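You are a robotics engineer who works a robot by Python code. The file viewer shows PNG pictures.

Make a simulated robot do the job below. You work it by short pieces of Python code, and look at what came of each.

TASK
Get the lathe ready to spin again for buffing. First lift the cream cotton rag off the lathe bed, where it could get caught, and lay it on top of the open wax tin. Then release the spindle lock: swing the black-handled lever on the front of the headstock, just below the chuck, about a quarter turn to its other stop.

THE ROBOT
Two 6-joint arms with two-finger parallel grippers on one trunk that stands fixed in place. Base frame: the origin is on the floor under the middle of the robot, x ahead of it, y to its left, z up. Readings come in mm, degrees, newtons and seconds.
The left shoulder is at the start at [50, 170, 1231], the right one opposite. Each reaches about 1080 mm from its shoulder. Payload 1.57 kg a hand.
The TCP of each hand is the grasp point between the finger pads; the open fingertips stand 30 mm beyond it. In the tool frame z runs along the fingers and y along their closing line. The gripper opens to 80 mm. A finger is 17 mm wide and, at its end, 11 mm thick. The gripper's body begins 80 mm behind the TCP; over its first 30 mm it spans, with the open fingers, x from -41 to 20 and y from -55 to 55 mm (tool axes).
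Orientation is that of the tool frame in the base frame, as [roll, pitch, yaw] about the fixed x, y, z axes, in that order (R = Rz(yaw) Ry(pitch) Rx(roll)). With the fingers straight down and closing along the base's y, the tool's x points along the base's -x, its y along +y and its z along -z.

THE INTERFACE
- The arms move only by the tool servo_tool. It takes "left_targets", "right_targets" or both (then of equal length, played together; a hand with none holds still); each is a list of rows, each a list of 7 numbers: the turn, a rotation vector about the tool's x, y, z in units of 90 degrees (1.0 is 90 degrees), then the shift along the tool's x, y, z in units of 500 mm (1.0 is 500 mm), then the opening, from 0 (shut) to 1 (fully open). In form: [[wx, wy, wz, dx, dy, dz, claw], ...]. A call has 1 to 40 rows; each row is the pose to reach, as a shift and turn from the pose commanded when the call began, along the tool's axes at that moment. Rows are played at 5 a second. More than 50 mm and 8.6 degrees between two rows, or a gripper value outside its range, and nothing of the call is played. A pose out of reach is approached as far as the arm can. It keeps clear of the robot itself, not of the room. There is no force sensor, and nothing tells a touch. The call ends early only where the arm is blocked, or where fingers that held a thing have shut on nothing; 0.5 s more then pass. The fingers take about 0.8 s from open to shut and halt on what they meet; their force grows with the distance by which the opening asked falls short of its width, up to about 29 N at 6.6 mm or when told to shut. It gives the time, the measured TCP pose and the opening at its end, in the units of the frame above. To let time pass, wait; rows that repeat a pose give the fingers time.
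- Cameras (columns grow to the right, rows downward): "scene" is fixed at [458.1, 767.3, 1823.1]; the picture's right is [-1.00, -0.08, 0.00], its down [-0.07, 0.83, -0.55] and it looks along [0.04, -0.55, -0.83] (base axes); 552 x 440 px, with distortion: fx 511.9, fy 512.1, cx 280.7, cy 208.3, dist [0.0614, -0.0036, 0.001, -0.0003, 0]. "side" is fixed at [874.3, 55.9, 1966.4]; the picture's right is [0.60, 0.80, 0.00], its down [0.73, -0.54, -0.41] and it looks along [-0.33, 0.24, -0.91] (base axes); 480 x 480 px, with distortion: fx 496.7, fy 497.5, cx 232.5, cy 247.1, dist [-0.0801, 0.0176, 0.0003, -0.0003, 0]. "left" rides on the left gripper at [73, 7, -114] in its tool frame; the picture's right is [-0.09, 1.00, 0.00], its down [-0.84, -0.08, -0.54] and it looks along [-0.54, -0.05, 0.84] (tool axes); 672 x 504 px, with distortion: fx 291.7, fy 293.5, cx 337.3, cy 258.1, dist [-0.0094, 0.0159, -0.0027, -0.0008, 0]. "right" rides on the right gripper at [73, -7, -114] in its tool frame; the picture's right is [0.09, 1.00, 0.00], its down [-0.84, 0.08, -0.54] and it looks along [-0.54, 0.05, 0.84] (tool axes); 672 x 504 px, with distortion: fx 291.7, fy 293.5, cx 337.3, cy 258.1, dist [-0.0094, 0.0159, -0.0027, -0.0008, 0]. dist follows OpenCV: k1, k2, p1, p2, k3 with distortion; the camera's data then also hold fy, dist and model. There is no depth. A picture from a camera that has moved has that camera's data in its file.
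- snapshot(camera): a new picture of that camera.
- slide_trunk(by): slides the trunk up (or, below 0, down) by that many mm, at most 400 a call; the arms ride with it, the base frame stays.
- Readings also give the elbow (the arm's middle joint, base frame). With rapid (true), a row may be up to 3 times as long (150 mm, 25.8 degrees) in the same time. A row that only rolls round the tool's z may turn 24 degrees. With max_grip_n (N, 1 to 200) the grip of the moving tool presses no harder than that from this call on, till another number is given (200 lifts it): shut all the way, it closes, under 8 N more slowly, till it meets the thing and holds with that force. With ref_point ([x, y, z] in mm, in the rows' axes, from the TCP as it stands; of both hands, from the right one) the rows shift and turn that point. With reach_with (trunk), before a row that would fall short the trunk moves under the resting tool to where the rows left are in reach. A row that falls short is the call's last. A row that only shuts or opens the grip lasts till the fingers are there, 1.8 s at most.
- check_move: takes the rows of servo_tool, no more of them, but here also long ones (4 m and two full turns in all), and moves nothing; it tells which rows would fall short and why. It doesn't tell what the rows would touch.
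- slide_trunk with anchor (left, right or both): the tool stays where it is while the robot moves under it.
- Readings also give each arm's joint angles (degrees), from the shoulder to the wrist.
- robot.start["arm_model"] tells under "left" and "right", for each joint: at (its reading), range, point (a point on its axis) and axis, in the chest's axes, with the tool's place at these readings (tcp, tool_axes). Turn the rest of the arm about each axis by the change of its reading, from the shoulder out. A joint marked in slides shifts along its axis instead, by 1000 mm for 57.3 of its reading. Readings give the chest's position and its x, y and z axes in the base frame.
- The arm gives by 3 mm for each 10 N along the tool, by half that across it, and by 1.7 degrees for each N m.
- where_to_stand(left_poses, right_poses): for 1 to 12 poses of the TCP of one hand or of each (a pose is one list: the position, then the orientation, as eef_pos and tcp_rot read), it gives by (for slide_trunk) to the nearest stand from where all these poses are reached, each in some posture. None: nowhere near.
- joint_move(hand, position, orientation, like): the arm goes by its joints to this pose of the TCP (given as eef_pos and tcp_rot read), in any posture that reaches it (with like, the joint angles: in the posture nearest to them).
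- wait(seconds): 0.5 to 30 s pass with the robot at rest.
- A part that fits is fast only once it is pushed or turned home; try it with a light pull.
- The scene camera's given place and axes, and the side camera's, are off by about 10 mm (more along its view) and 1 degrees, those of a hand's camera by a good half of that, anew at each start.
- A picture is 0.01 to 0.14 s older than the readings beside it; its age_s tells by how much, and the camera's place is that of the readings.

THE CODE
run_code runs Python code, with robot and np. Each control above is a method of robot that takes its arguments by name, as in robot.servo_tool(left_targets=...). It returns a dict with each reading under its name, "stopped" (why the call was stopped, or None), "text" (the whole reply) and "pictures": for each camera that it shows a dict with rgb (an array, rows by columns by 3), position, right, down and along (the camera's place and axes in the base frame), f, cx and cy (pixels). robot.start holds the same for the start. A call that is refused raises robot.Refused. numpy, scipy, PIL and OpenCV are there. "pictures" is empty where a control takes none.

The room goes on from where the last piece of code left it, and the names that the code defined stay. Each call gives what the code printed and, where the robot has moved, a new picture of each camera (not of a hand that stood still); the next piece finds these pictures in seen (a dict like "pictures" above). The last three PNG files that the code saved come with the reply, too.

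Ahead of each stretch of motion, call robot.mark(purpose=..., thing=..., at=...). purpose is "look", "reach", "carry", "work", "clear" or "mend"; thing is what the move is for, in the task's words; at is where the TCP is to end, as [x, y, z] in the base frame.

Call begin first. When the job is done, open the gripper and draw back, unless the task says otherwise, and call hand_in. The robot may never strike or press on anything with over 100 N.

Request:
begin()

```text
The code runs in /workdir/runs/start0.
time_s: 0.0
left_eef_pos: [650.3, 170.0, 1010.0]
left_tcp_rot: [-180.0, -0.1, -179.9]
left_opening: 80.3
left_joint angles: [0.0, 0.0, 5.4, 6.0, 0.0, -90.0, 0.0]
left_elbow: [548.5, 171.0, 1229.8]
right_eef_pos: [793.5, -170.0, 1009.4]
right_tcp_rot: [-180.0, -0.1, -180.0]
right_opening: 79.8
right_joint angles: [0.0, 0.0, 8.4, 11.2, 0.0, -90.0, 0.0]
right_elbow: [691.1, -168.0, 1229.6]
trunk travel left (down, up): [-736.0, 234.0]
chest position: [2.7, -0.9, 1229.9]
chest axes: [[1.0, 0.0, -0.0016], [0.0, 1.0, 0.0], [0.0016, 0.0, 1.0]]
at 0 s; pictures: scene, right, left, side
```

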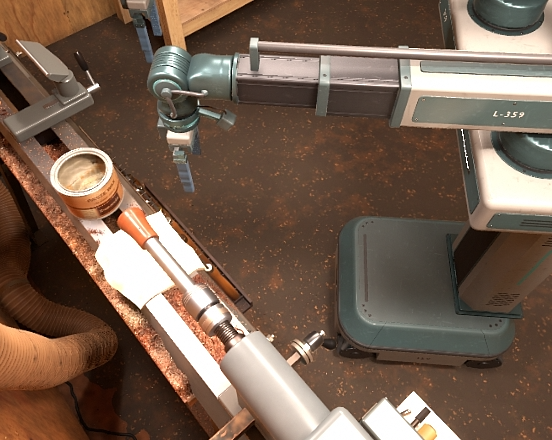

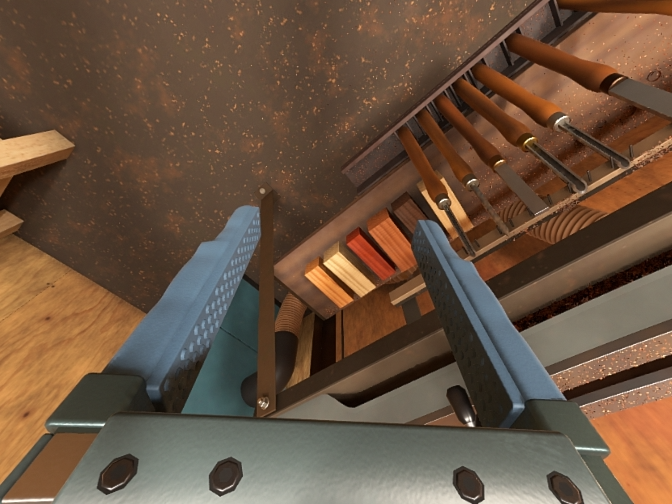

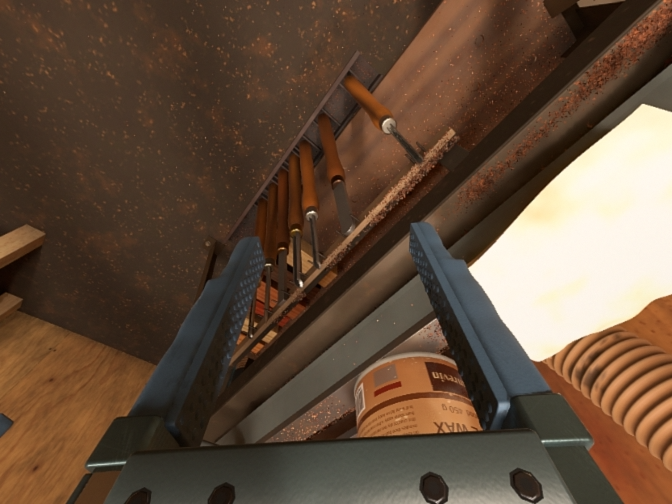

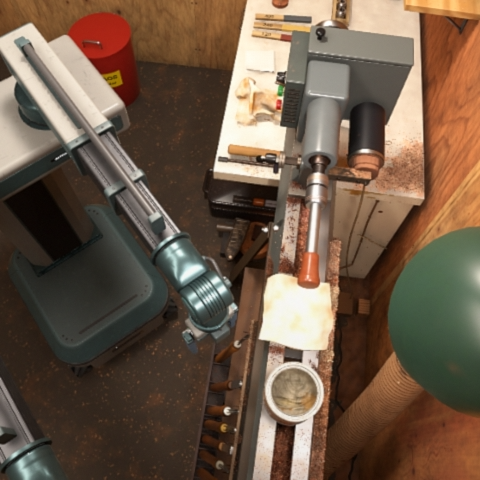

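```python
import cv2, json
from PIL import Image
S=robot.start
print(S.keys())
for k,v in S.items():
    if k not in('pictures','text'): print(k,v)
for k,p in S['pictures'].items():
    print(k,{a:(b if a!='rgb' else b.shape) for a,b in p.items()})
def save(img,name,box=None,scale=3):
    im=Image.fromarray(img)
    if box: im=im.crop(box)
    im=im.resize((int(im.width*scale),int(im.height*scale)),Image.LANCZOS); im.save(name)
P=S['pictures']
save(P['scene']['rgb'],'a.png',scale=2.5)
save(P['side']['rgb'],'b.png',scale=2.5)
```

```text
dict_keys(['stopped', 'text', 'time_s', 'left_eef_pos', 'left_tcp_rot', 'left_opening', 'left_joint angles', 'left_elbow', 'right_eef_pos', 'right_tcp_rot', 'right_opening', 'right_joint angles', 'right_elbow', 'trunk travel left (down, up)', 'chest position', 'chest axes', 'pictures', 'arm_model'])
stopped None
time_s 0.0
left_eef_pos [650.3, 170.0, 1010.0]
left_tcp_rot [-180.0, -0.1, -179.9]
left_opening 80.3
left_joint angles [0.0, 0.0, 5.4, 6.0, 0.0, -90.0, 0.0]
left_elbow [548.5, 171.0, 1229.8]
right_eef_pos [793.5, -170.0, 1009.4]
right_tcp_rot [-180.0, -0.1, -180.0]
right_opening 79.8
right_joint angles [0.0, 0.0, 8.4, 11.2, 0.0, -90.0, 0.0]
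right_elbow [691.1, -168.0, 1229.6]
trunk travel left (down, up) [-736.0, 234.0]
chest position [2.7, -0.9, 1229.9]
chest axes [[1.0, 0.0, -0.0016], [0.0, 1.0, 0.0], [0.0016, 0.0, 1.0]]
arm_model {'left': {'at': [0.0, 0.0, 5.42, 6.03, 0.0, -89.97, 0.0], 'range': [[-107.0, 107.0], [0.0, 0.0], [0.0, 14.0], [0.0, 14.0], [-164.0, 164.0], [-115.0, 115.0], [-172.0, 172.0]], 'point': [[48.3, 170.0, -109.2], [48.1, 170.0, 0.8], [422.7, 170.0, 1.4], [548.0, 170.0, 1.6], [548.0, 170.0, 1.6], [648.0, 170.0, 1.7], [648.1, 170.0, -63.3]], 'axis': [[-0.0016, 0.0, 1.0], [0.0, 0.0, 0.0], [1.0, 0.0, 0.0016], [1.0, 0.0, 0.0016], [-1.0, 0.0, -0.0016], [0.0, -1.0, -0.0001], [-0.0021, -0.0001, 1.0]], 'slides': [False, False, True, True, False, False, False], 'tcp': [648.4, 170.0, -218.3], 'tool_axes': [[-1.0, 0.0, -0.0021], [0.0, 1.0, 0.0001], [0.0021, 0.0001, -1.0]]}, 'right': {'at': [0.0, 0.01, 8.4, 11.19, 0.0, -89.97, 0.0], 'range': [[-107.0, 107.0], [0.0, 0.0], [0.0, 14.0], [0.0, 14.0], [-164.0, 164.0], [-115.0, 115.0], [-172.0, 172.0]], 'point': [[48.3, -170.0, -109.2], [48.1, -170.0, 0.8], [474.7, -170.0, 1.5], [690.0, -170.0, 1.8], [690.0, -170.0, 1.8], [790.0, -170.0, 2.0], [790.1, -170.0, -63.0]], 'axis': [[0.0016, 0.0, -1.0], [0.0, 0.0, 0.0], [1.0, 0.0, 0.0016], [1.0, 0.0, 0.0016], [1.0, 0.0, 0.0016], [0.0, -1.0, 0.0001], [0.0021, -0.0001, -1.0]], 'slides': [False, False, True, True, False, False, False], 'tcp': [790.4, -170.0, -218.0], 'tool_axes': [[-1.0, 0.0, -0.0021], [0.0, 1.0, -0.0001], [0.0021, -0.0001, -1.0]]}}
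scene {'position': array([ 458.1,  767.3, 1823.1]), 'right': array([-0.9968, -0.0799,  0.    ]), 'down': array([-0.0666,  0.8316, -0.5513]), 'along': array([ 0.044 , -0.5495, -0.8343]), 'f': 511.9, 'cx': 280.7, 'cy': 208.3, 'fy': 512.1, 'dist': array([ 0.0614, -0.0036,  0.001 , -0.0003,  0.    ]), 'model': 'radial', 'age_s': 0.107, 'rgb': (440, 552, 3)}
right {'position': array([ 721.7, -178.2, 1123.6]), 'right': array([-0.0914,  0.9959, -0.0014]), 'down': array([0.8377, 0.0776, 0.5406]), 'along': array([ 0.5385,  0.0482, -0.8412]), 'f': 291.7, 'cx': 337.3, 'cy': 258.1, 'fy': 293.5, 'dist': array([-0.0094,  0.0159, -0.0027, -0.0008,  0.    ]), 'model': 'radial', 'age_s': 0.034, 'rgb': (504, 672, 3)}
left {'position': array([ 580.8,  177.4, 1123.2]), 'right': array([ 9.220e-02,  9.957e-01, -1.000e-04]), 'down': array([ 0.8372, -0.0774,  0.5415]), 'along': array([ 0.5392, -0.0501, -0.8407]), 'f': 291.7, 'cx': 337.3, 'cy': 258.1, 'fy': 293.5, 'dist': array([-0.0094,  0.0159, -0.0027, -0.0008,  0.    ]), 'model': 'radial', 'age_s': 0.032, 'rgb': (504, 672, 3)}
side {'position': array([ 874.3,   55.9, 1966.4]), 'right': array([0.5955, 0.8033, 0.    ]), 'down': array([ 0.7323, -0.5429, -0.4111]), 'along': array([-0.3303,  0.2448, -0.9116]), 'f': 496.7, 'cx': 232.5, 'cy': 247.1, 'fy': 497.5, 'dist': array([-0.0801,  0.0176,  0.0003, -0.0003,  0.    ]), 'model': 'radial', 'age_s': 0.064, 'rgb': (480, 480, 3)}
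at 0 s; pictures: a.png, b.png
```

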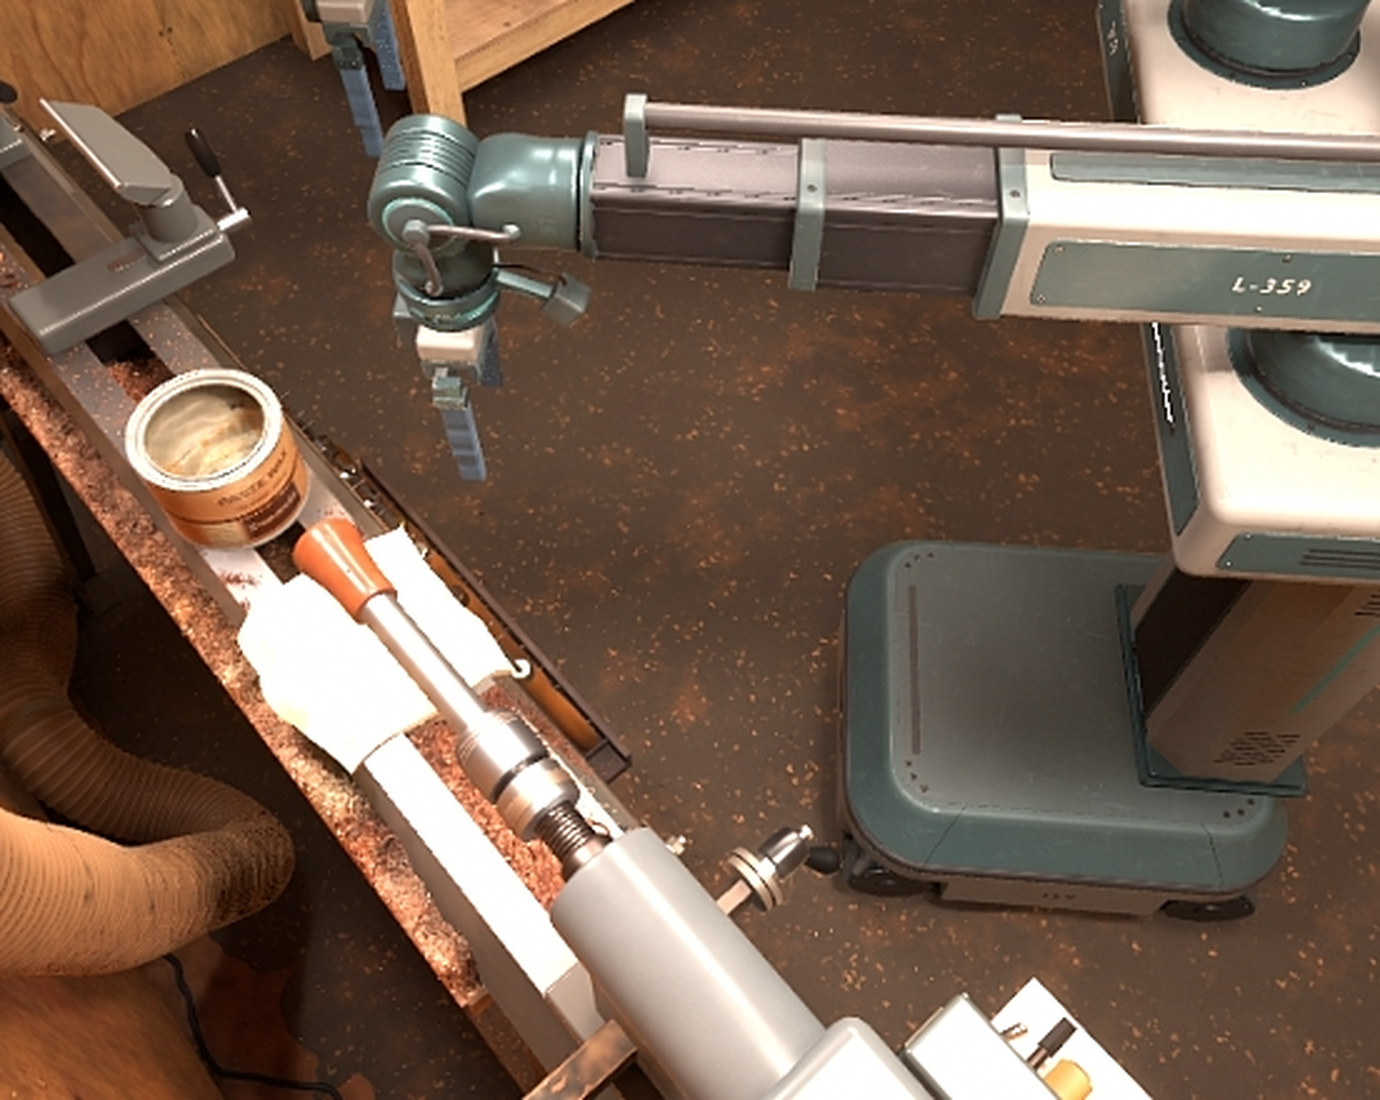

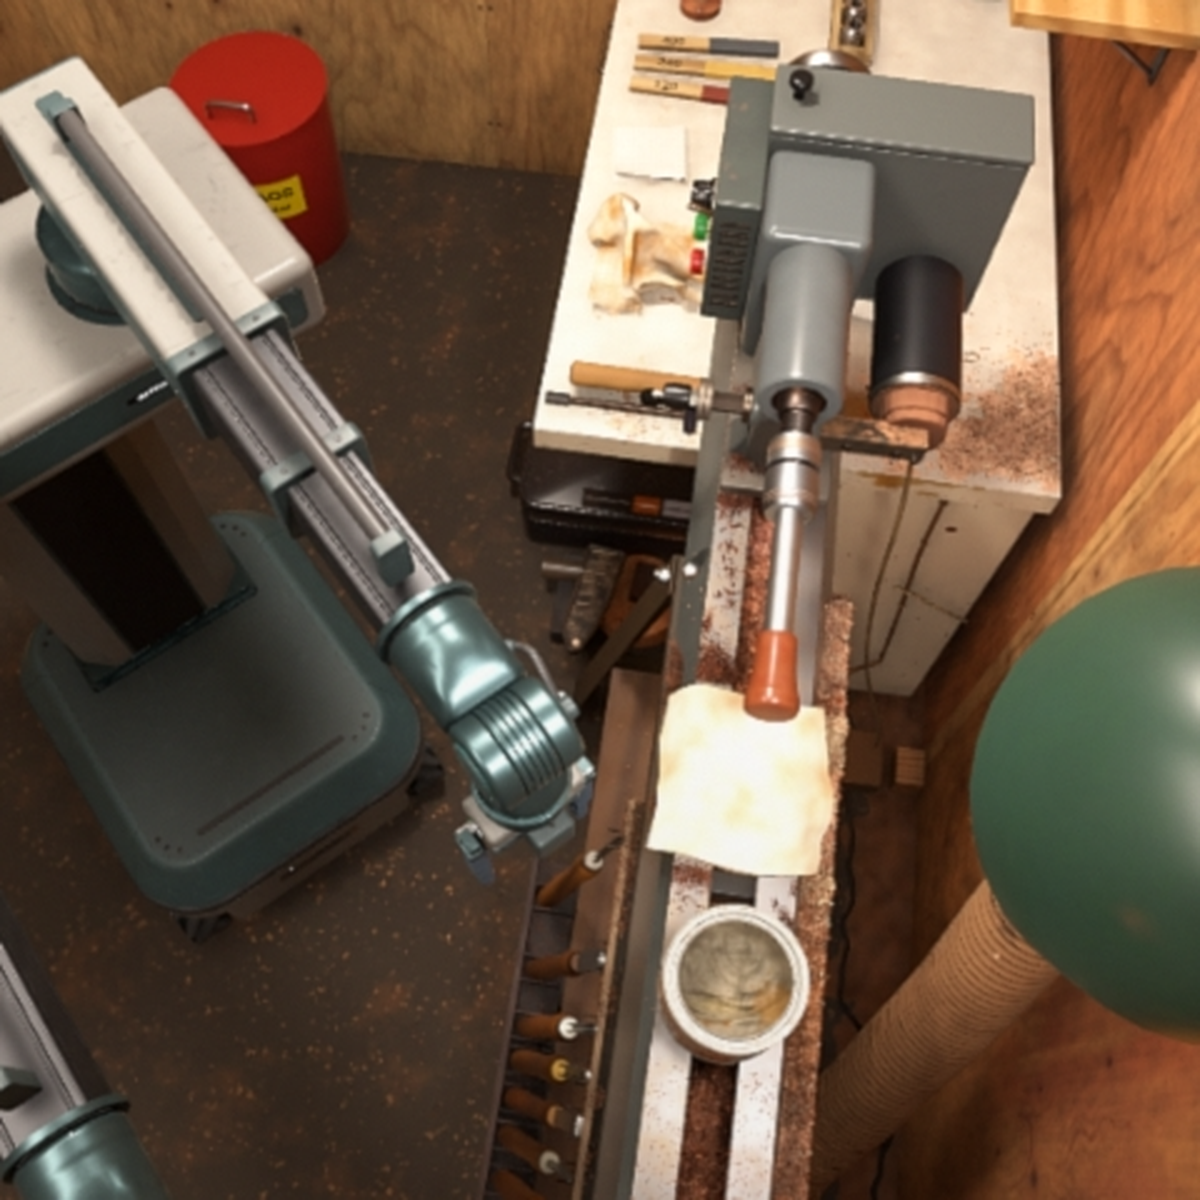

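```python
from scipy.spatial.transform import Rotation as Rot
def KD(p):
    return np.array([[p['f'],0,p['cx']],[0,p['fy'],p['cy']],[0,0,1.]]), np.array(p['dist'],float)
def Rc(p): return np.stack([p['right'],p['down'],p['along']],1).astype(float)
def ray(p,uv):
    K,D=KD(p); x=cv2.undistortPoints(np.array([[uv]],float),K,D)[0,0]
    d=Rc(p)@np.array([x[0],x[1],1]); return np.array(p['position'],float), d/np.linalg.norm(d)
def proj(p,X):
    K,D=KD(p); X=np.atleast_2d(X).astype(float); Xc=(X-p['position'])@Rc(p)
    return cv2.projectPoints(Xc,np.zeros(3),np.zeros(3),K,D)[0][:,0]
def tri(*obs):
    A=np.zeros((3,3));b=np.zeros(3);rs=[]
    for p,uv in obs:
        o,d=ray(p,uv);M=np.eye(3)-np.outer(d,d);A+=M;b+=M@o;rs.append((o,M))
    X=np.linalg.solve(A,b)
    return X.round(1),[round(float(np.linalg.norm(M@(X-o))),1) for o,M in rs]
def onz(p,uv,z):
    o,d=ray(p,uv); return (o+d*(z-o[2])/d[2]).round(1)
def avg(cam,n=6):
    ps=[robot.snapshot(camera=cam)['pictures'][cam] for i in range(n)]
    p=dict(ps[-1]); p['rgb']=np.mean([q['rgb'].astype(float) for q in ps],0).round().astype(np.uint8); return p
sc0=avg('scene'); sd0=avg('side'); l0=avg('left',3)
save(sc0['rgb'],'a.png',(210,290,370,420),7)
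save(sd0['rgb'],'b.png',(205,110,355,230),7)
save(l0['rgb'],'c.png',(330,50,672,450),3)
```

```text
at 0 s; pictures: a.png, b.png, c.png
```

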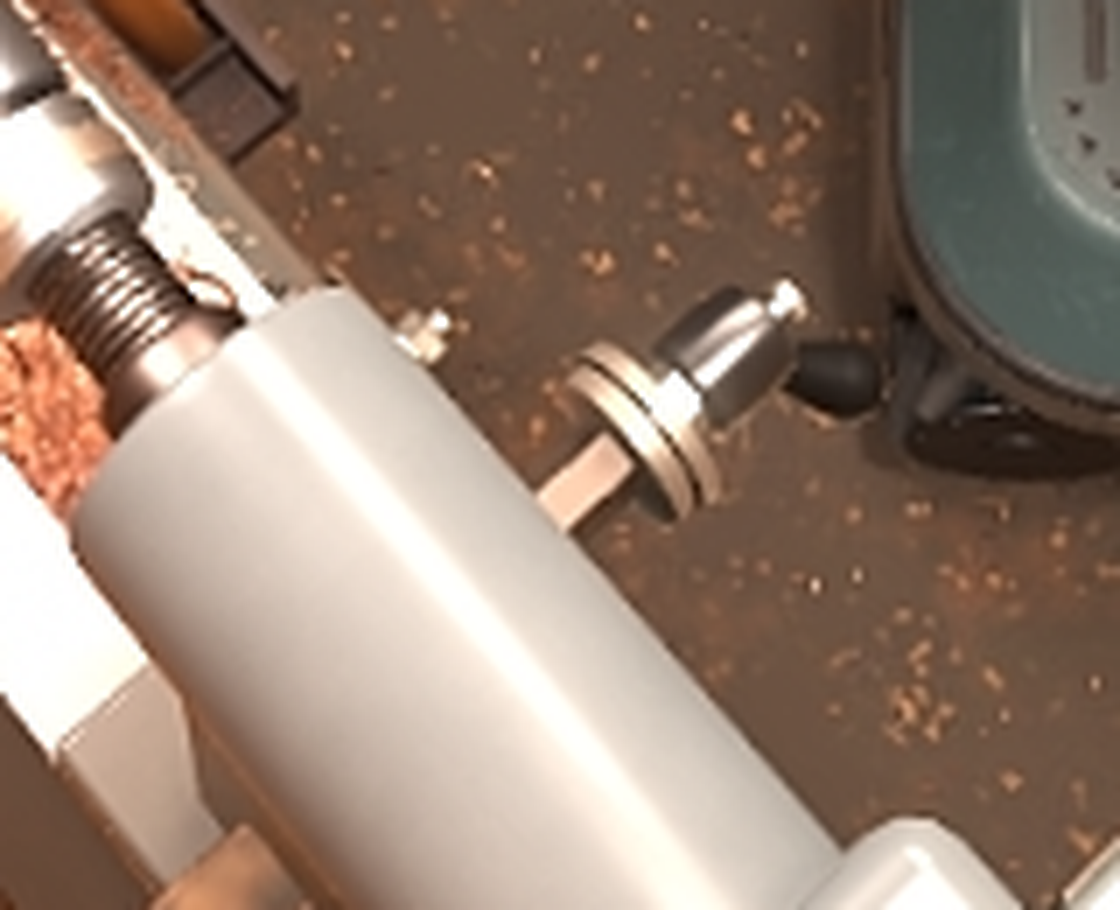

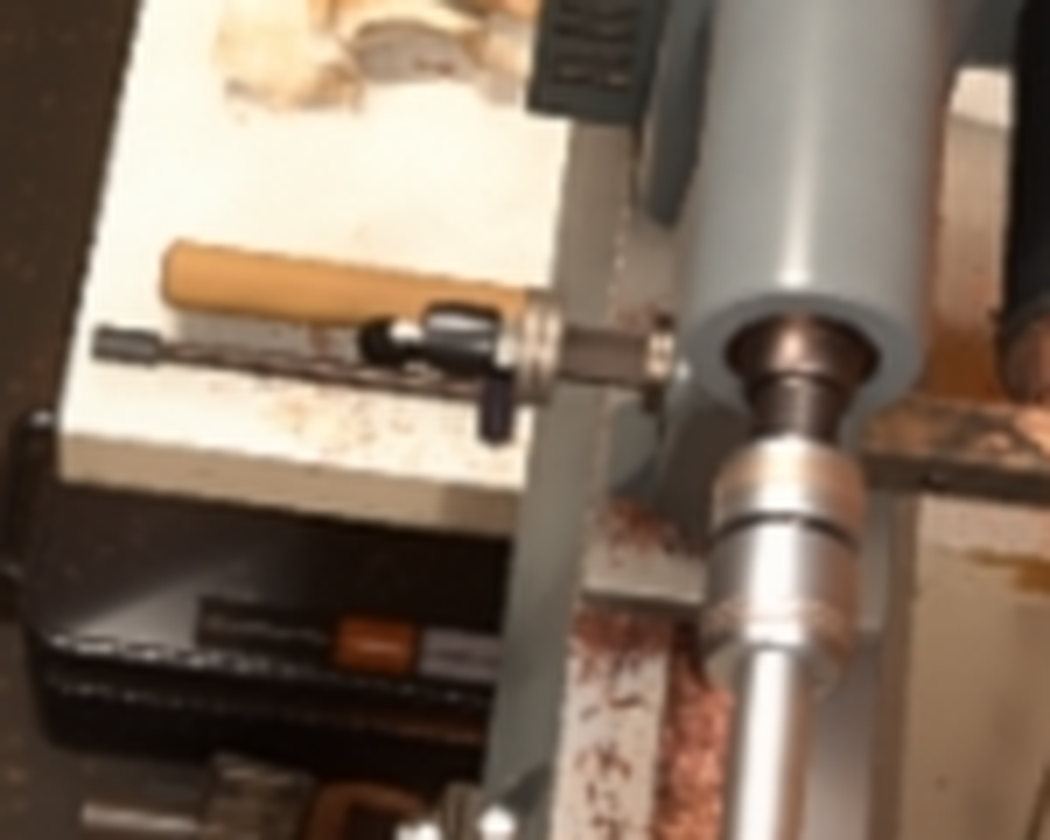

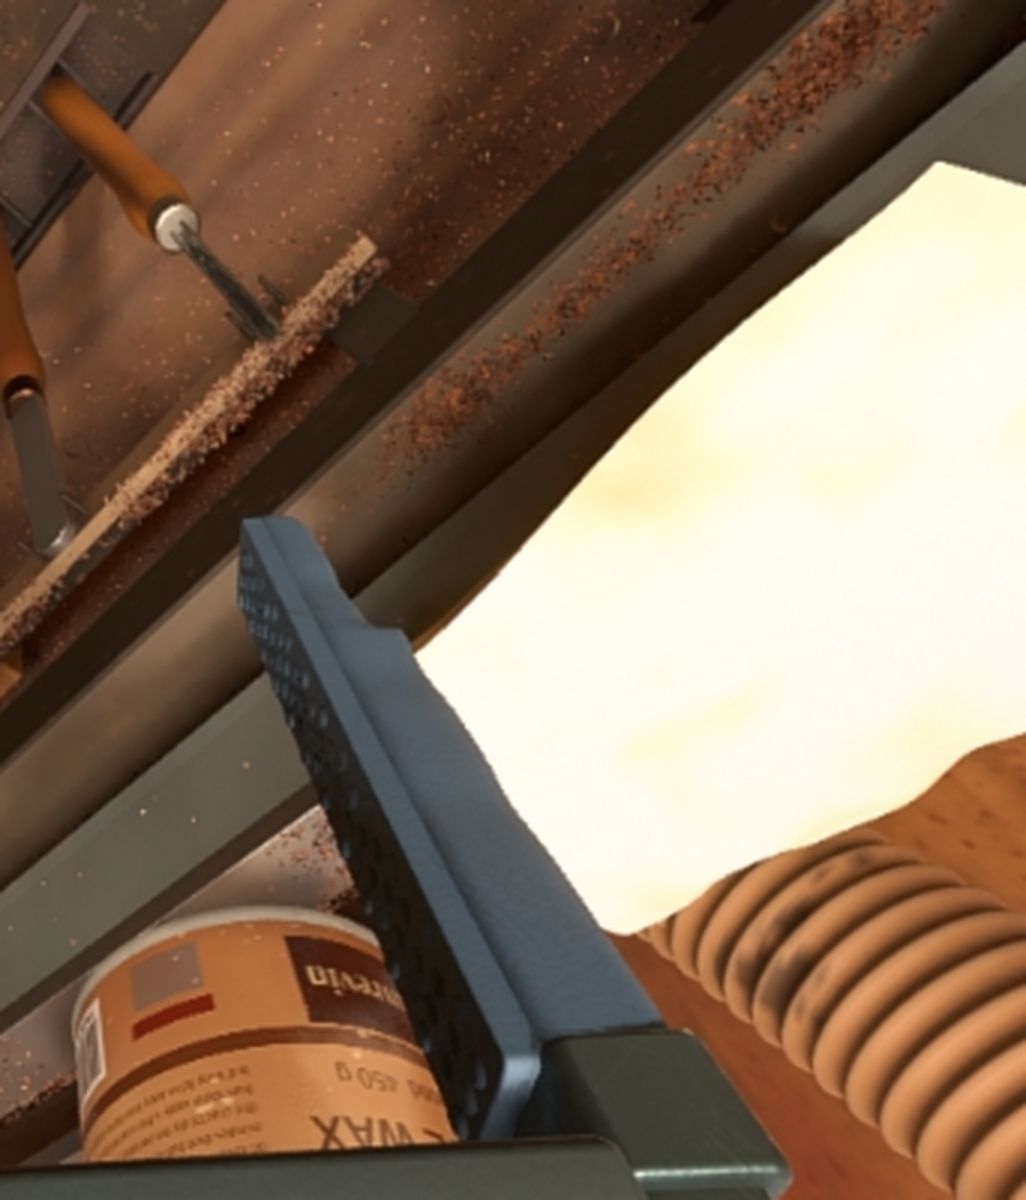

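```python
def U(X,Y,box=(0,0),s=2.5): return (box[0]+X/s-0.5, box[1]+Y/s-0.5)
b1=(210,290);b2=(205,110)
print('hub screw',tri((sc0,U(787,300,b1,7)),(sd0,U(403,335,b2,7))))
print('handle end',tri((sc0,U(845,378,b1,7)),(sd0,U(385,345,b2,7))))
print('disc',tri((sc0,U(640,432,b1,7)),(sd0,U(540,345,b2,7))))
print('tin top',tri((sc0,U(204,430)),(sd0,U(736,979))))
print('work tip',tri((sc0,U(322,545)),(sd0,U(772,708))))
print('work base',tri((sc0,U(372,603)),(sd0,U(778,635))))
print('spindle nose',tri((sc0,U(590,860)),(sd0,U(797,400))))
print('rag c near-tin',tri((l0,(468,268)),(sd0,U(648,846))))
print('rag c near-tin',tri((sc0,U(405,527)),(sd0,U(648,846))))
print('rag c near-head',tri((l0,U(940,162,(330,50),3)),(sd0,U(668,697))))
print('rag c near-head',tri((sc0,U(515,672)),(sd0,U(668,697))))
print('rag c far-tin',tri((sc0,U(238,635)),(sd0,U(818,875))))
print('rag c far-head',tri((sc0,U(352,772)),(sd0,U(826,708))))
for nm,X in [('L tip+y',[650.3,215,980]),('L tip-y',[650.3,125,980]),('R tip+y',[793.5,-125,979.4]),('R tip-y',[793.5,-215,979.4])]:
    print(nm,(proj(sc0,X)+.5)*2.5,(proj(sd0,X)+.5)*2.5)
save(sc0['rgb'],'a.png',(40,130,240,330),6)
save(sd0['rgb'],'b.png',(170,240,370,440),6)
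```

```text
hub screw (array([ 413.3,  482.9, 1055.3]), [4.1, 4.1])
handle end (array([ 398.1,  489.3, 1026.3]), [4.0, 4.0])
disc (array([ 443.2,  514.9, 1056.9]), [4.9, 4.9])
tin top (array([ 849.4,  223.1, 1083.9]), [13.7, 13.7])
work tip (array([ 720.6,  349.6, 1143.1]), [11.4, 11.4])
work base (array([ 680.3,  388.8, 1143.9]), [11.2, 11.2])
spindle nose (array([ 530.1,  535.2, 1137.1]), [9.3, 9.3])
rag c near-tin (array([704.3, 252.4, 957.3]), [4.4, 4.4])
rag c near-tin (array([ 720.8,  244.1, 1001.6]), [8.8, 8.8])
rag c near-head (array([611.3, 344.4, 942.4]), [3.3, 3.3])
rag c near-head (array([623.5, 343.5, 969.1]), [9.2, 9.2])
rag c far-tin (array([820.6, 341. , 994.8]), [11.7, 11.7])
rag c far-head (array([716.5, 438.3, 991.9]), [10.1, 10.1])
L tip+y [[516.88208727 512.8197603 ]] [[575.6490037  809.26031067]]
L tip-y [[534.18233222 423.14058647]] [[485.16262724 874.28443584]]
R tip+y [[422.78492683 203.27077022]] [[ 316.14101699 1232.32748073]]
R tip-y [[440.84174971 138.76555253]] [[ 210.3422895  1311.34918253]]
at 0 s; pictures: a.png, b.png
```

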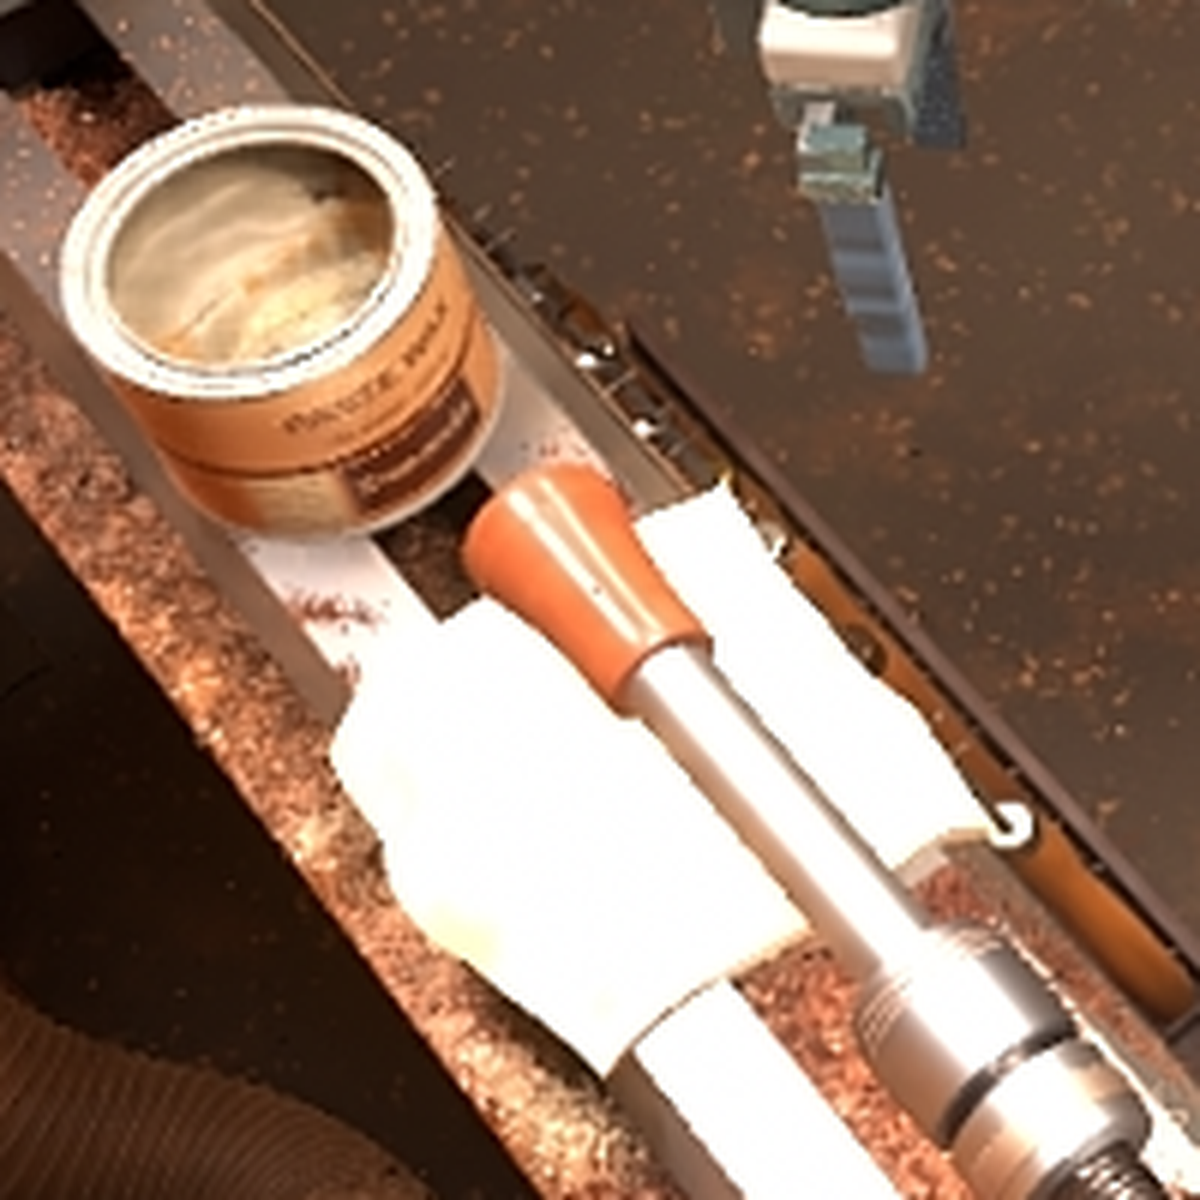

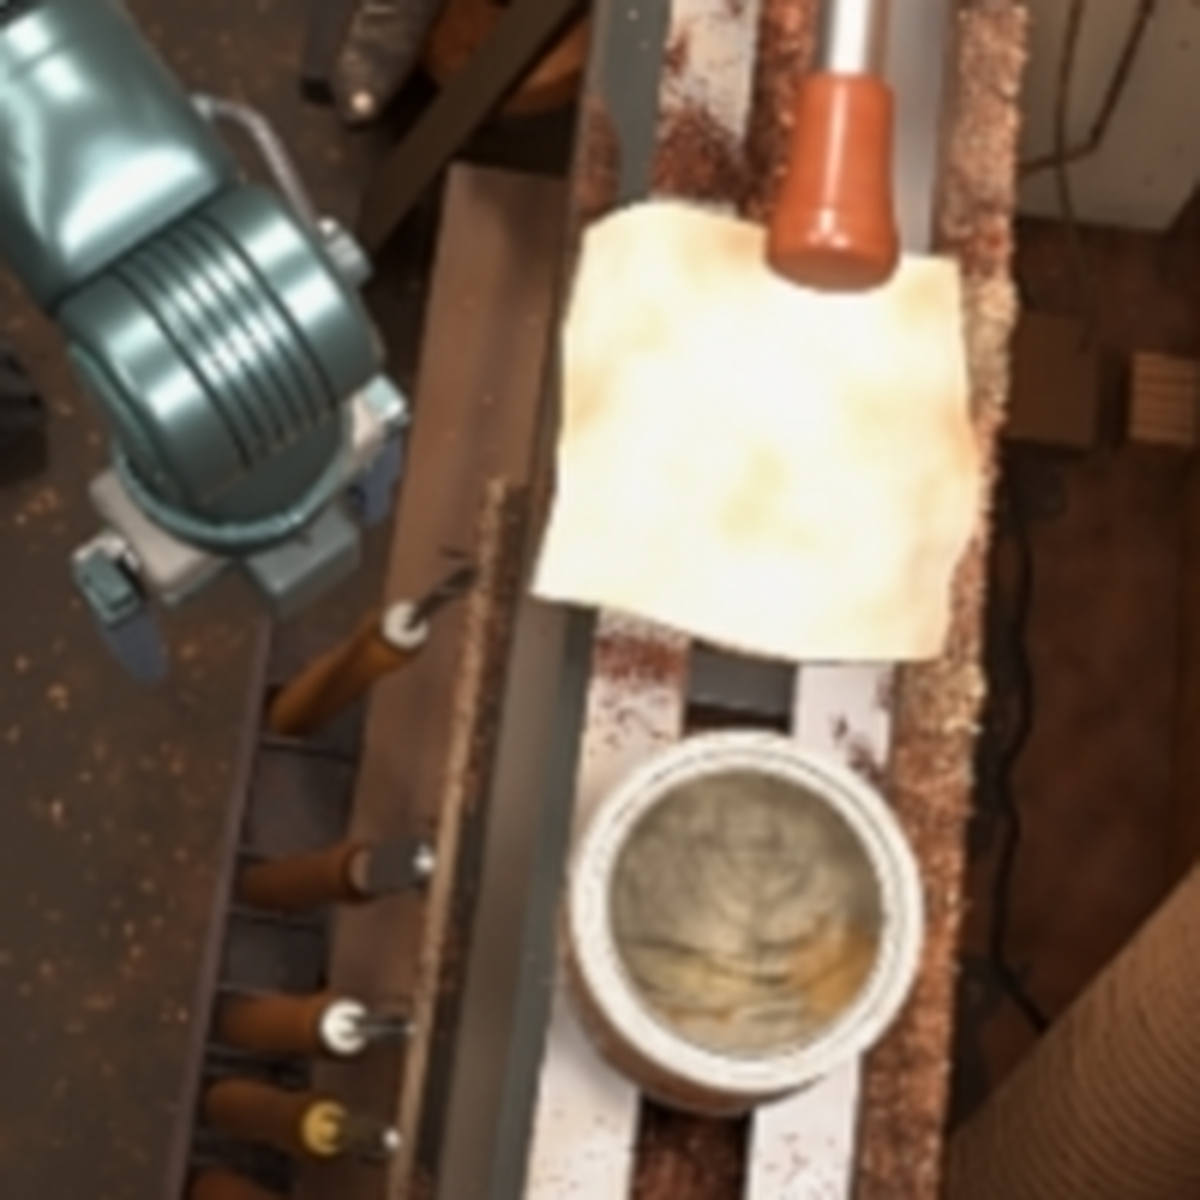

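```python
from PIL import ImageDraw
r0=avg('right',3)
def crop(img,box,s,step=10,marks=None):
    im=Image.fromarray(img).crop(box); im=im.resize((int(im.width*s),int(im.height*s)),Image.BICUBIC); d=ImageDraw.Draw(im)
    for u in range((box[0]//step+1)*step,box[2],step):
        X=(u-box[0]+.5)*s; d.line([(X,0),(X,6)],fill=(0,255,0)); d.text((X-8,7),str(u),fill=(0,255,0))
        for v in range((box[1]//step+1)*step,box[3],step):
            Y=(v-box[1]+.5)*s; d.ellipse([X-1,Y-1,X+1,Y+1],fill=(0,255,0))
    for v in range((box[1]//step+1)*step,box[3],step):
        Y=(v-box[1]+.5)*s; d.line([(0,Y),(6,Y)],fill=(0,255,0)); d.text((8,Y-5),str(v),fill=(0,255,0))
    if marks is not None:
        for u,v in marks:
            X=(u-box[0]+.5)*s;Y=(v-box[1]+.5)*s; d.ellipse([X-2,Y-2,X+2,Y+2],fill=(255,0,255))
    return im
def sheet(ims,name,cols=3):
    w=max(i.width for i in ims);h=max(i.height for i in ims);rows=-(-len(ims)//cols)
    o=Image.new('RGB',(w*cols,h*rows))
    for k,i in enumerate(ims): o.paste(i,((k%cols)*w,(k//cols)*h))
    o.save(name)
def cc(p,u,v,r=25,s=9,**k): return crop(p['rgb'],(u-r,v-r,u+r,v+r),s,**k)
sheet([cc(sc0,192,172),cc(sc0,154,48),cc(sc0,205,265),cc(sc0,160,210),cc(sc0,260,325),cc(sc0,88,70)],'a.png')
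sheet([cc(sd0,213,338),cc(sd0,248,335),cc(sd0,230,405),cc(sd0,222,450),cc(sd0,270,232),cc(sd0,255,275)],'b.png')
sheet([cc(l0,250,250),cc(l0,425,235),cc(l0,398,135),cc(l0,445,145),cc(l0,322,200),cc(l0,292,240),cc(r0,248,218),cc(r0,428,230),cc(r0,545,135)],'c.png')
```

```text
at 0 s; pictures: a.png, b.png, c.png
```

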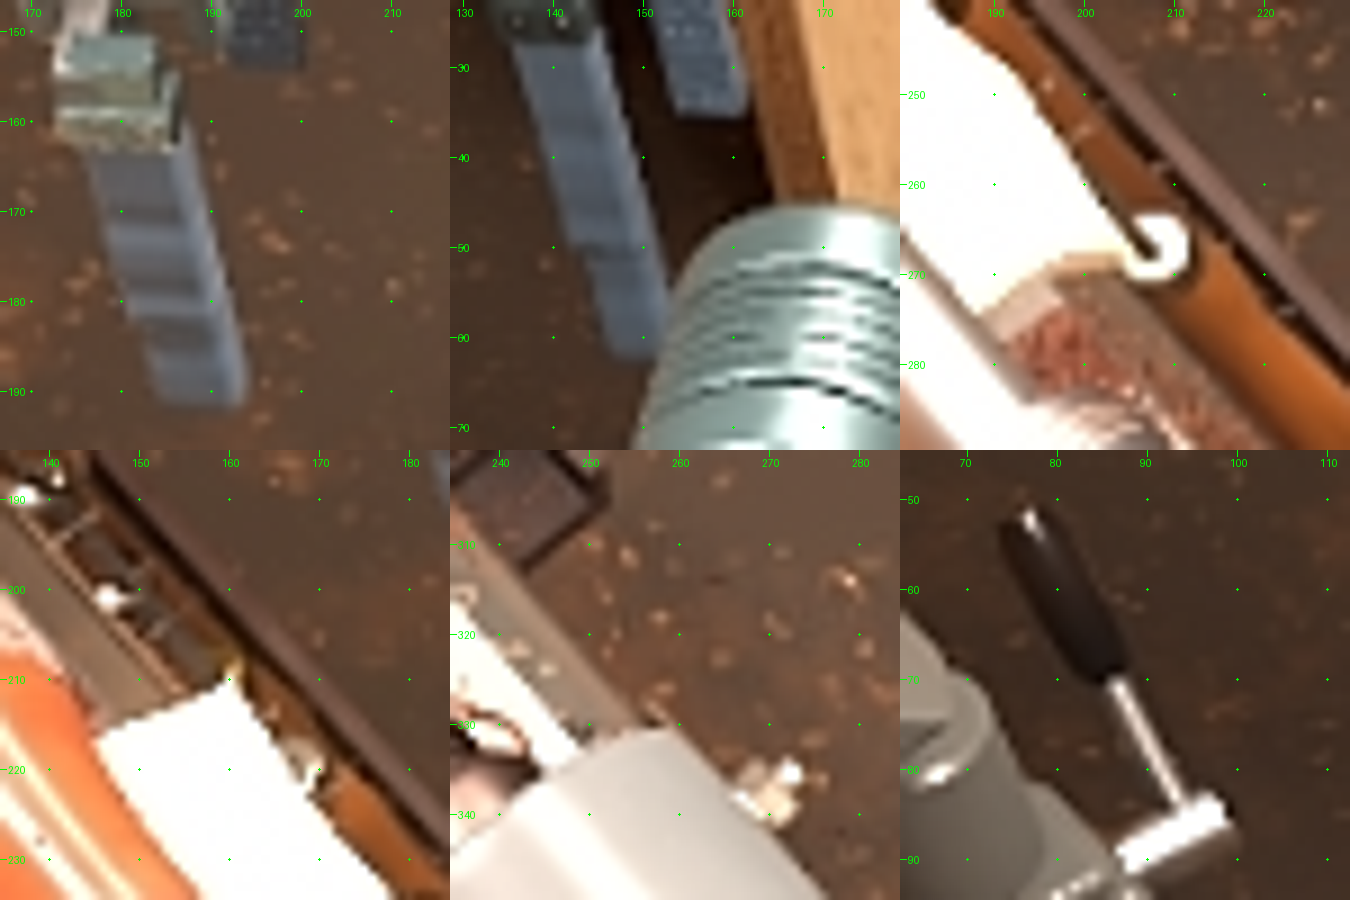

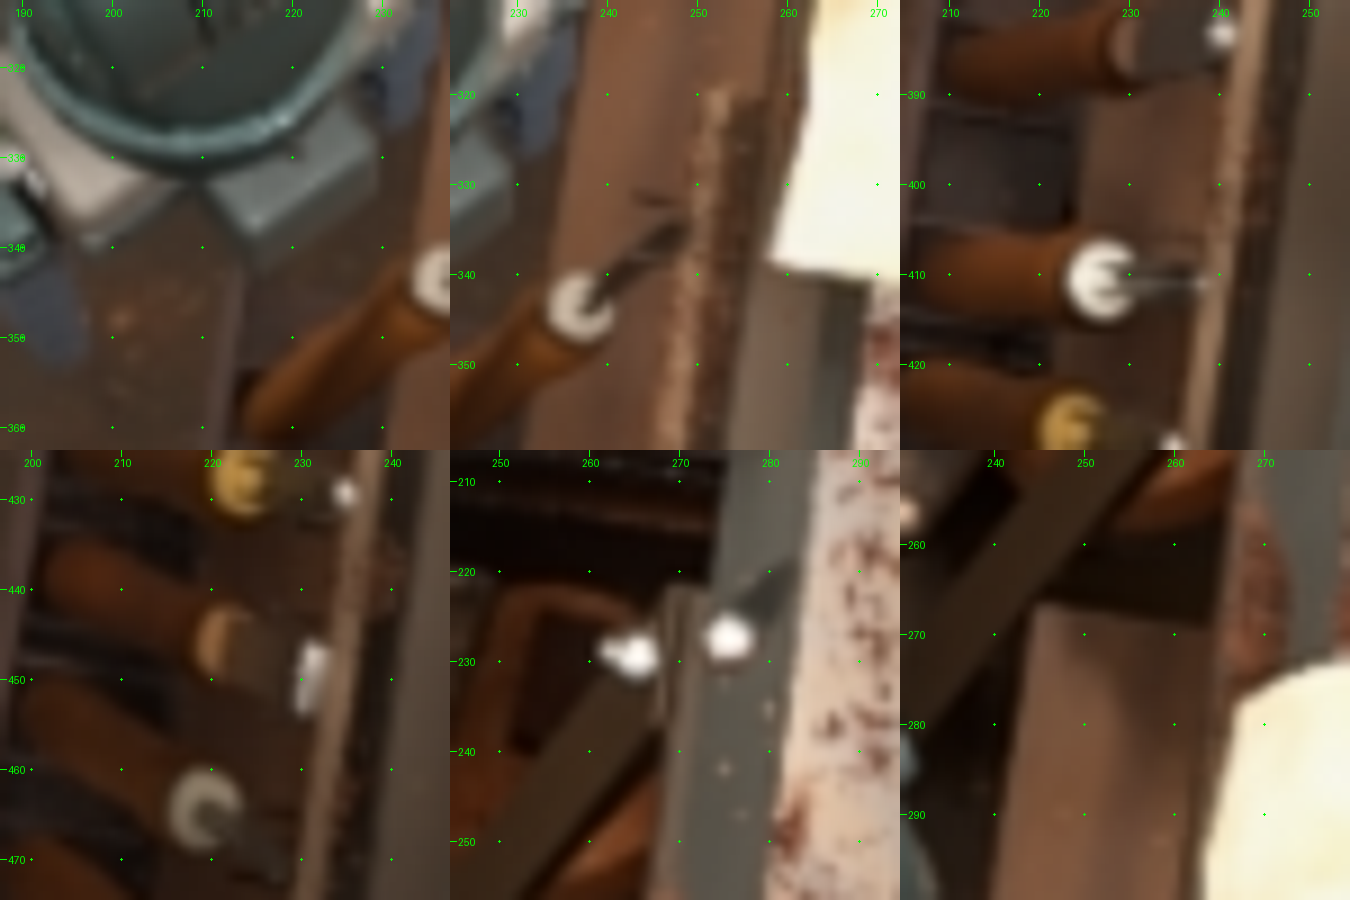

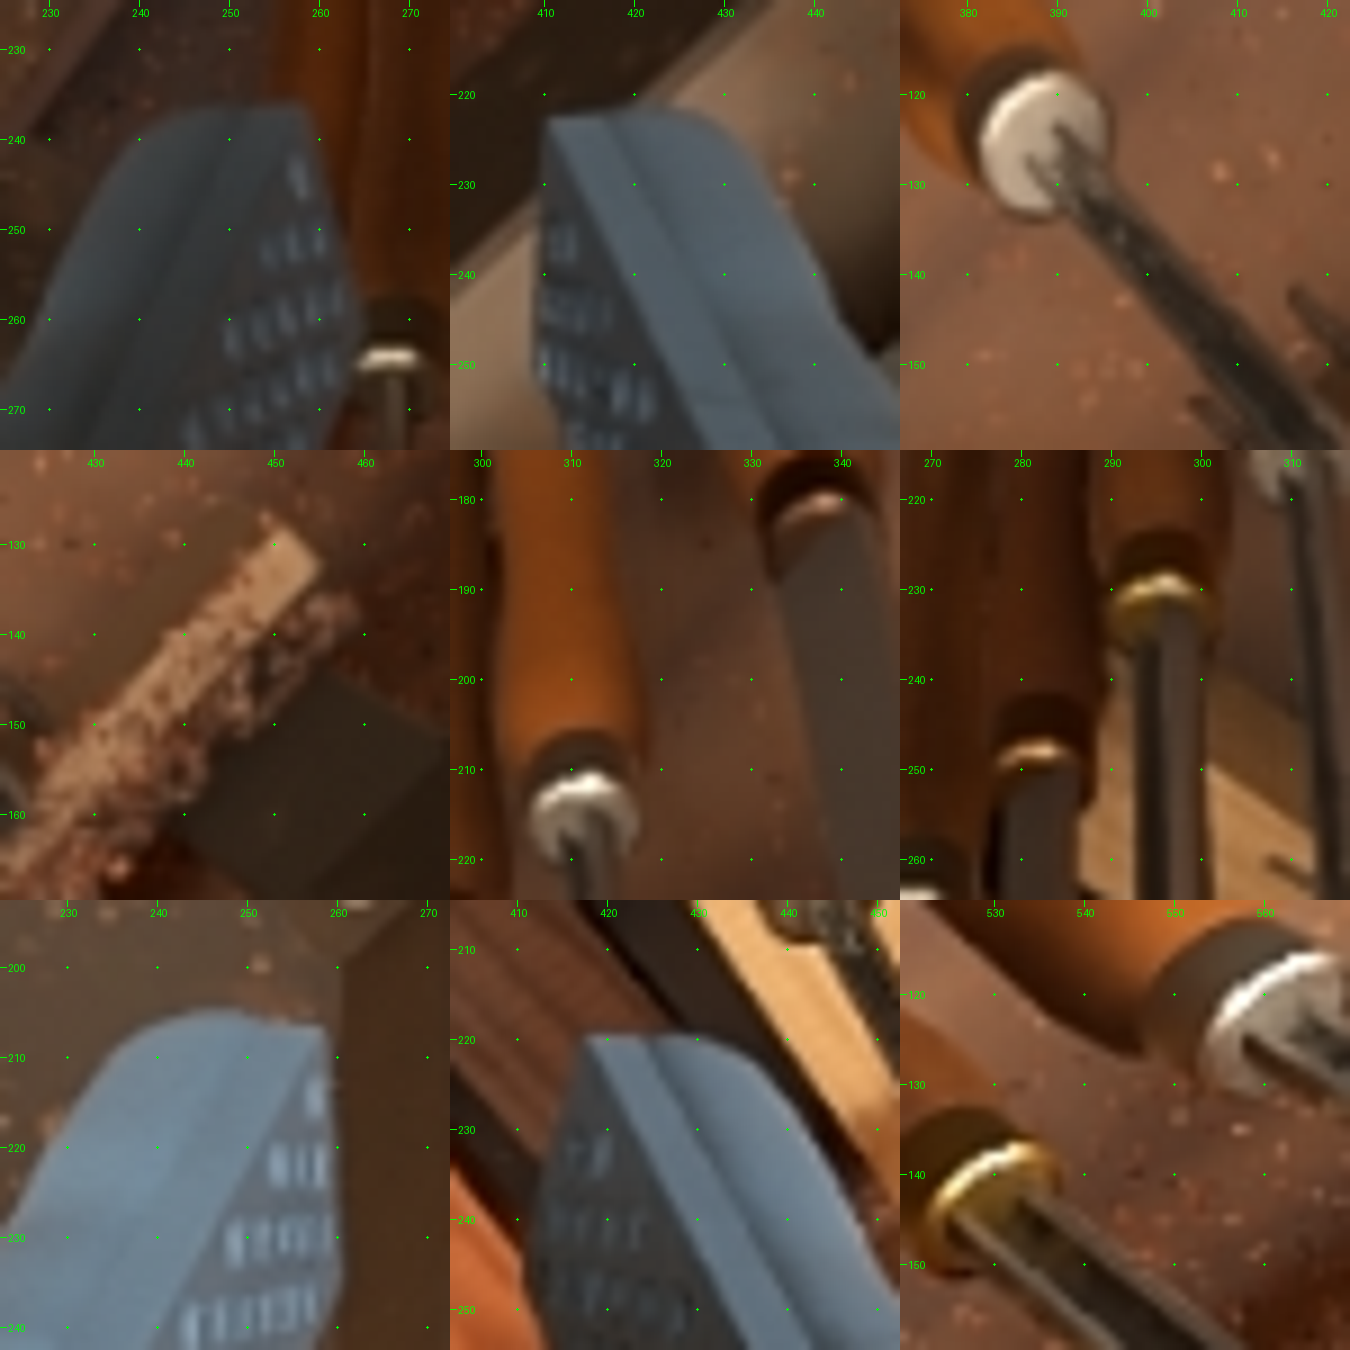

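```python
from scipy.optimize import least_squares
def pose(r,h='left'): return np.array(r[h+'_eef_pos'],float), Rot.from_euler('xyz',r[h+'_tcp_rot'],degrees=True).as_matrix()
for p,n in((sc0,'scene'),(sd0,'side'),(l0,'left'),(r0,'right')): p['name']=n
names=['scene','side','left','right']
corr={n:np.zeros(6) for n in names}
def C(p,c=None):
    c=corr[p['name']] if c is None else c
    R=Rc(p); q=dict(p); R2=R@Rot.from_rotvec(np.radians(c[:3])).as_matrix()
    q['position']=np.array(p['position'])+R@c[3:]; q['right'],q['down'],q['along']=R2.T; return q
pl,Rl=pose(S,'left');pr,Rr=pose(S,'right')
TL=lambda *x: pl+Rl@np.array(x); TR=lambda *x: pr+Rr@np.array(x)
known=[(l0,TL(8.5,-40,30),(258.3,236.3),2),(l0,TL(8.5,40,30),(410.3,222.5),2),(l0,TL(-8.5,-40,30),(265,262),3),(l0,TL(-8.5,40,30),(408.7,250),3),
(r0,TR(8.5,-40,30),(258.7,206.8),2),(r0,TR(8.5,40,30),(417.5,219.5),2),(r0,TR(-8.5,-40,30),(260.7,235),3),(r0,TR(-8.5,40,30),(410.5,245),3),
(sc0,TL(0,50,30),(188.8,191.6),1),(sc0,TL(0,-40,30),(196.5,154),1),(sc0,TR(0,50,30),(150,62.5),1),(sc0,TR(0,-40,30),(157.5,35.3),1),
(sd0,TL(0,-49,29),(193.5,351.5),2),(sd0,TL(-4,41,30),(230.5,325.5),2)]
shared={
'fer1':[(sc0,(208,267),1),(sd0,(237,343.6),1),(l0,(388.5,125.4),1)],
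'fer3':[(sd0,(227,410.6),1),(l0,(311.4,215.5),1),(r0,(561.5,123),1.5),(sc0,(167.7,220),2)],
'fer4':[(sd0,(223.7,427.3),1),(l0,(295.5,233),1),(r0,(530,143),1.5)],
'fer6':[(sd0,(219.2,464.3),1),(l0,(267.6,267),2)],
'board':[(sd0,(252.5,319.3),1.5),(l0,(453,130.4),1.5)],
'ragA':[(sc0,(160.5,210),1.5),(sd0,(258.3,338.7),1.5)],
'ragB':[(sc0,(206,269),2),(sd0,(266.8,278),1.5),(l0,U(940,162,(330,50),3),1.5)],
'screw':[(sc0,U(787,300,b1,7),1),(sd0,U(403,335,b2,7),1)],
'disc':[(sc0,U(640,432,b1,7),1.5),(sd0,U(540,345,b2,7),1.5)],
'tin':[(sc0,U(250,251,(40,130),6),1),(sd0,U(746,910,(170,240),6),1)],
'ragC':[(sc0,U(330,750,(40,130),6),1.5),(sd0,U(940,657,(170,240),6),1.5)],
'ragD':[(sc0,U(606,1075,(40,130),6),1),(sd0,U(958,258,(170,240),6),1)],
'bolt':[(sc0,(272.4,335.4),1.5),(sd0,(262.3,228.8),1.5)],
}
def BA(verbose=True):
    ks=list(shared); X0=[tri(*[(C(p),uv) for p,uv,s in shared[k]])[0] for k in ks]
    x0=np.concatenate([corr[n] for n in names]+X0)
    def f(x):
        c={n:x[6*i:6*i+6] for i,n in enumerate(names)};r=[]
        for n in names:
            k=1 if n in('scene','side') else .55
            r+=list(c[n]/(k*np.array([1,1,1,8,8,15])))
        for p,X,uv,s in known: r+=list((proj(C(p,c[p['name']]),X)[0]-uv)/s)
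        for j,k in enumerate(ks):
            X=x[24+3*j:27+3*j]
            for p,uv,s in shared[k]: r+=list((proj(C(p,c[p['name']]),X)[0]-uv)/s)
        return np.array(r)
    o=least_squares(f,x0,loss='soft_l1',f_scale=2)
    for i,n in enumerate(names): corr[n]=o.x[6*i:6*i+6]; print(n,corr[n].round(2))
    pts={k:o.x[24+3*j:27+3*j] for j,k in enumerate(ks)}
    if verbose:
        for p,X,uv,s in known: print(p['name'],(proj(C(p),X)[0]-uv).round(1),end='; ')
        print()
        for k in ks: print(k,pts[k].round(1),[(proj(C(p),pts[k])[0]-uv).round(1).tolist() for p,uv,s in shared[k]])
    return pts
pts=BA()
A,B=C(sc0),C(sd0)
print('handle end',tri((A,U(845,378,b1,7)),(B,U(385,345,b2,7))))
print('work tip',tri((A,U(322,545)),(B,U(772,708))))
print('work base',tri((A,U(372,603)),(B,U(778,635))))
print('spindle nose',tri((A,U(590,860)),(B,U(797,400))))
```

```text
scene [-1.46  1.31  0.03  4.37  3.74 29.74]
side [ 0.08 -0.14  0.1   1.72  0.31 -6.67]
left [  0.24   0.3   -0.04  -0.4  -10.13  -0.07]
right [-0.03 -0.13  0.08  1.85 -1.57  8.68]
left [ 0.2 -0.9]; left [-0.7  0.2]; left [0.7 0. ]; left [-0.4  0.7]; right [ 0.6 -1.1]; right [-0.1 -0.5]; right [0.4 0.9]; right [-0.6  2.7]; scene [0.4 0. ]; scene [-0.1  0.4]; scene [-0.2 -0.1]; scene [-0.1  0.2]; side [-0.8 -1.3]; side [-0.7  0.4]; 
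fer1 [639.5 242.1 696. ] [[0.1, 0.0], [-0.1, 0.1], [0.1, 0.0]]
fer3 [758.9 122.1 695.3] [[-0.1, -0.2], [0.0, 0.1], [-0.2, -0.2], [-0.6, 0.0]]
fer4 [786.3  92.1 696.1] [[0.0, -0.2], [-0.1, -0.0], [-0.1, 0.2]]
fer6 [848.4  32.9 695.2] [[-0.1, 0.0], [0.3, 0.1]]
board [633.7 292.2 798.4] [[-0.3, 0.5], [0.2, -0.1]]
ragA [705.2 247.1 950.1] [[-0.0, 0.0], [-0.0, -0.0]]
ragB [605.5 352.3 927.3] [[-0.7, -0.9], [0.9, 0.5], [-0.0, -0.3]]
screw [ 394.8  493.8 1031.9] [[-0.1, 0.0], [-0.1, -0.1]]
disc [ 425.6  525.7 1034.7] [[-0.1, 0.1], [-0.2, -0.1]]
tin [ 837.4  224.7 1031.2] [[0.5, -0.2], [0.5, 0.2]]
ragC [806.7 348.  945.6] [[0.0, -0.0], [0.0, 0.0]]
ragD [699.9 447.3 952.6] [[-0.0, 0.0], [-0.0, -0.0]]
bolt [473.2 445.3 852.4] [[0.0, -0.0], [0.0, 0.0]]
handle end (array([ 379.1,  500.5, 1002. ]), [0.2, 0.2])
work tip (array([ 704.6,  357.4, 1106.2]), [1.1, 1.1])
work base (array([ 663.8,  397.6, 1111. ]), [1.7, 1.7])
spindle nose (array([ 514.3,  545.2, 1117.5]), [2.3, 2.3])
at 0 s; pictures: none, as the robot has not moved
```

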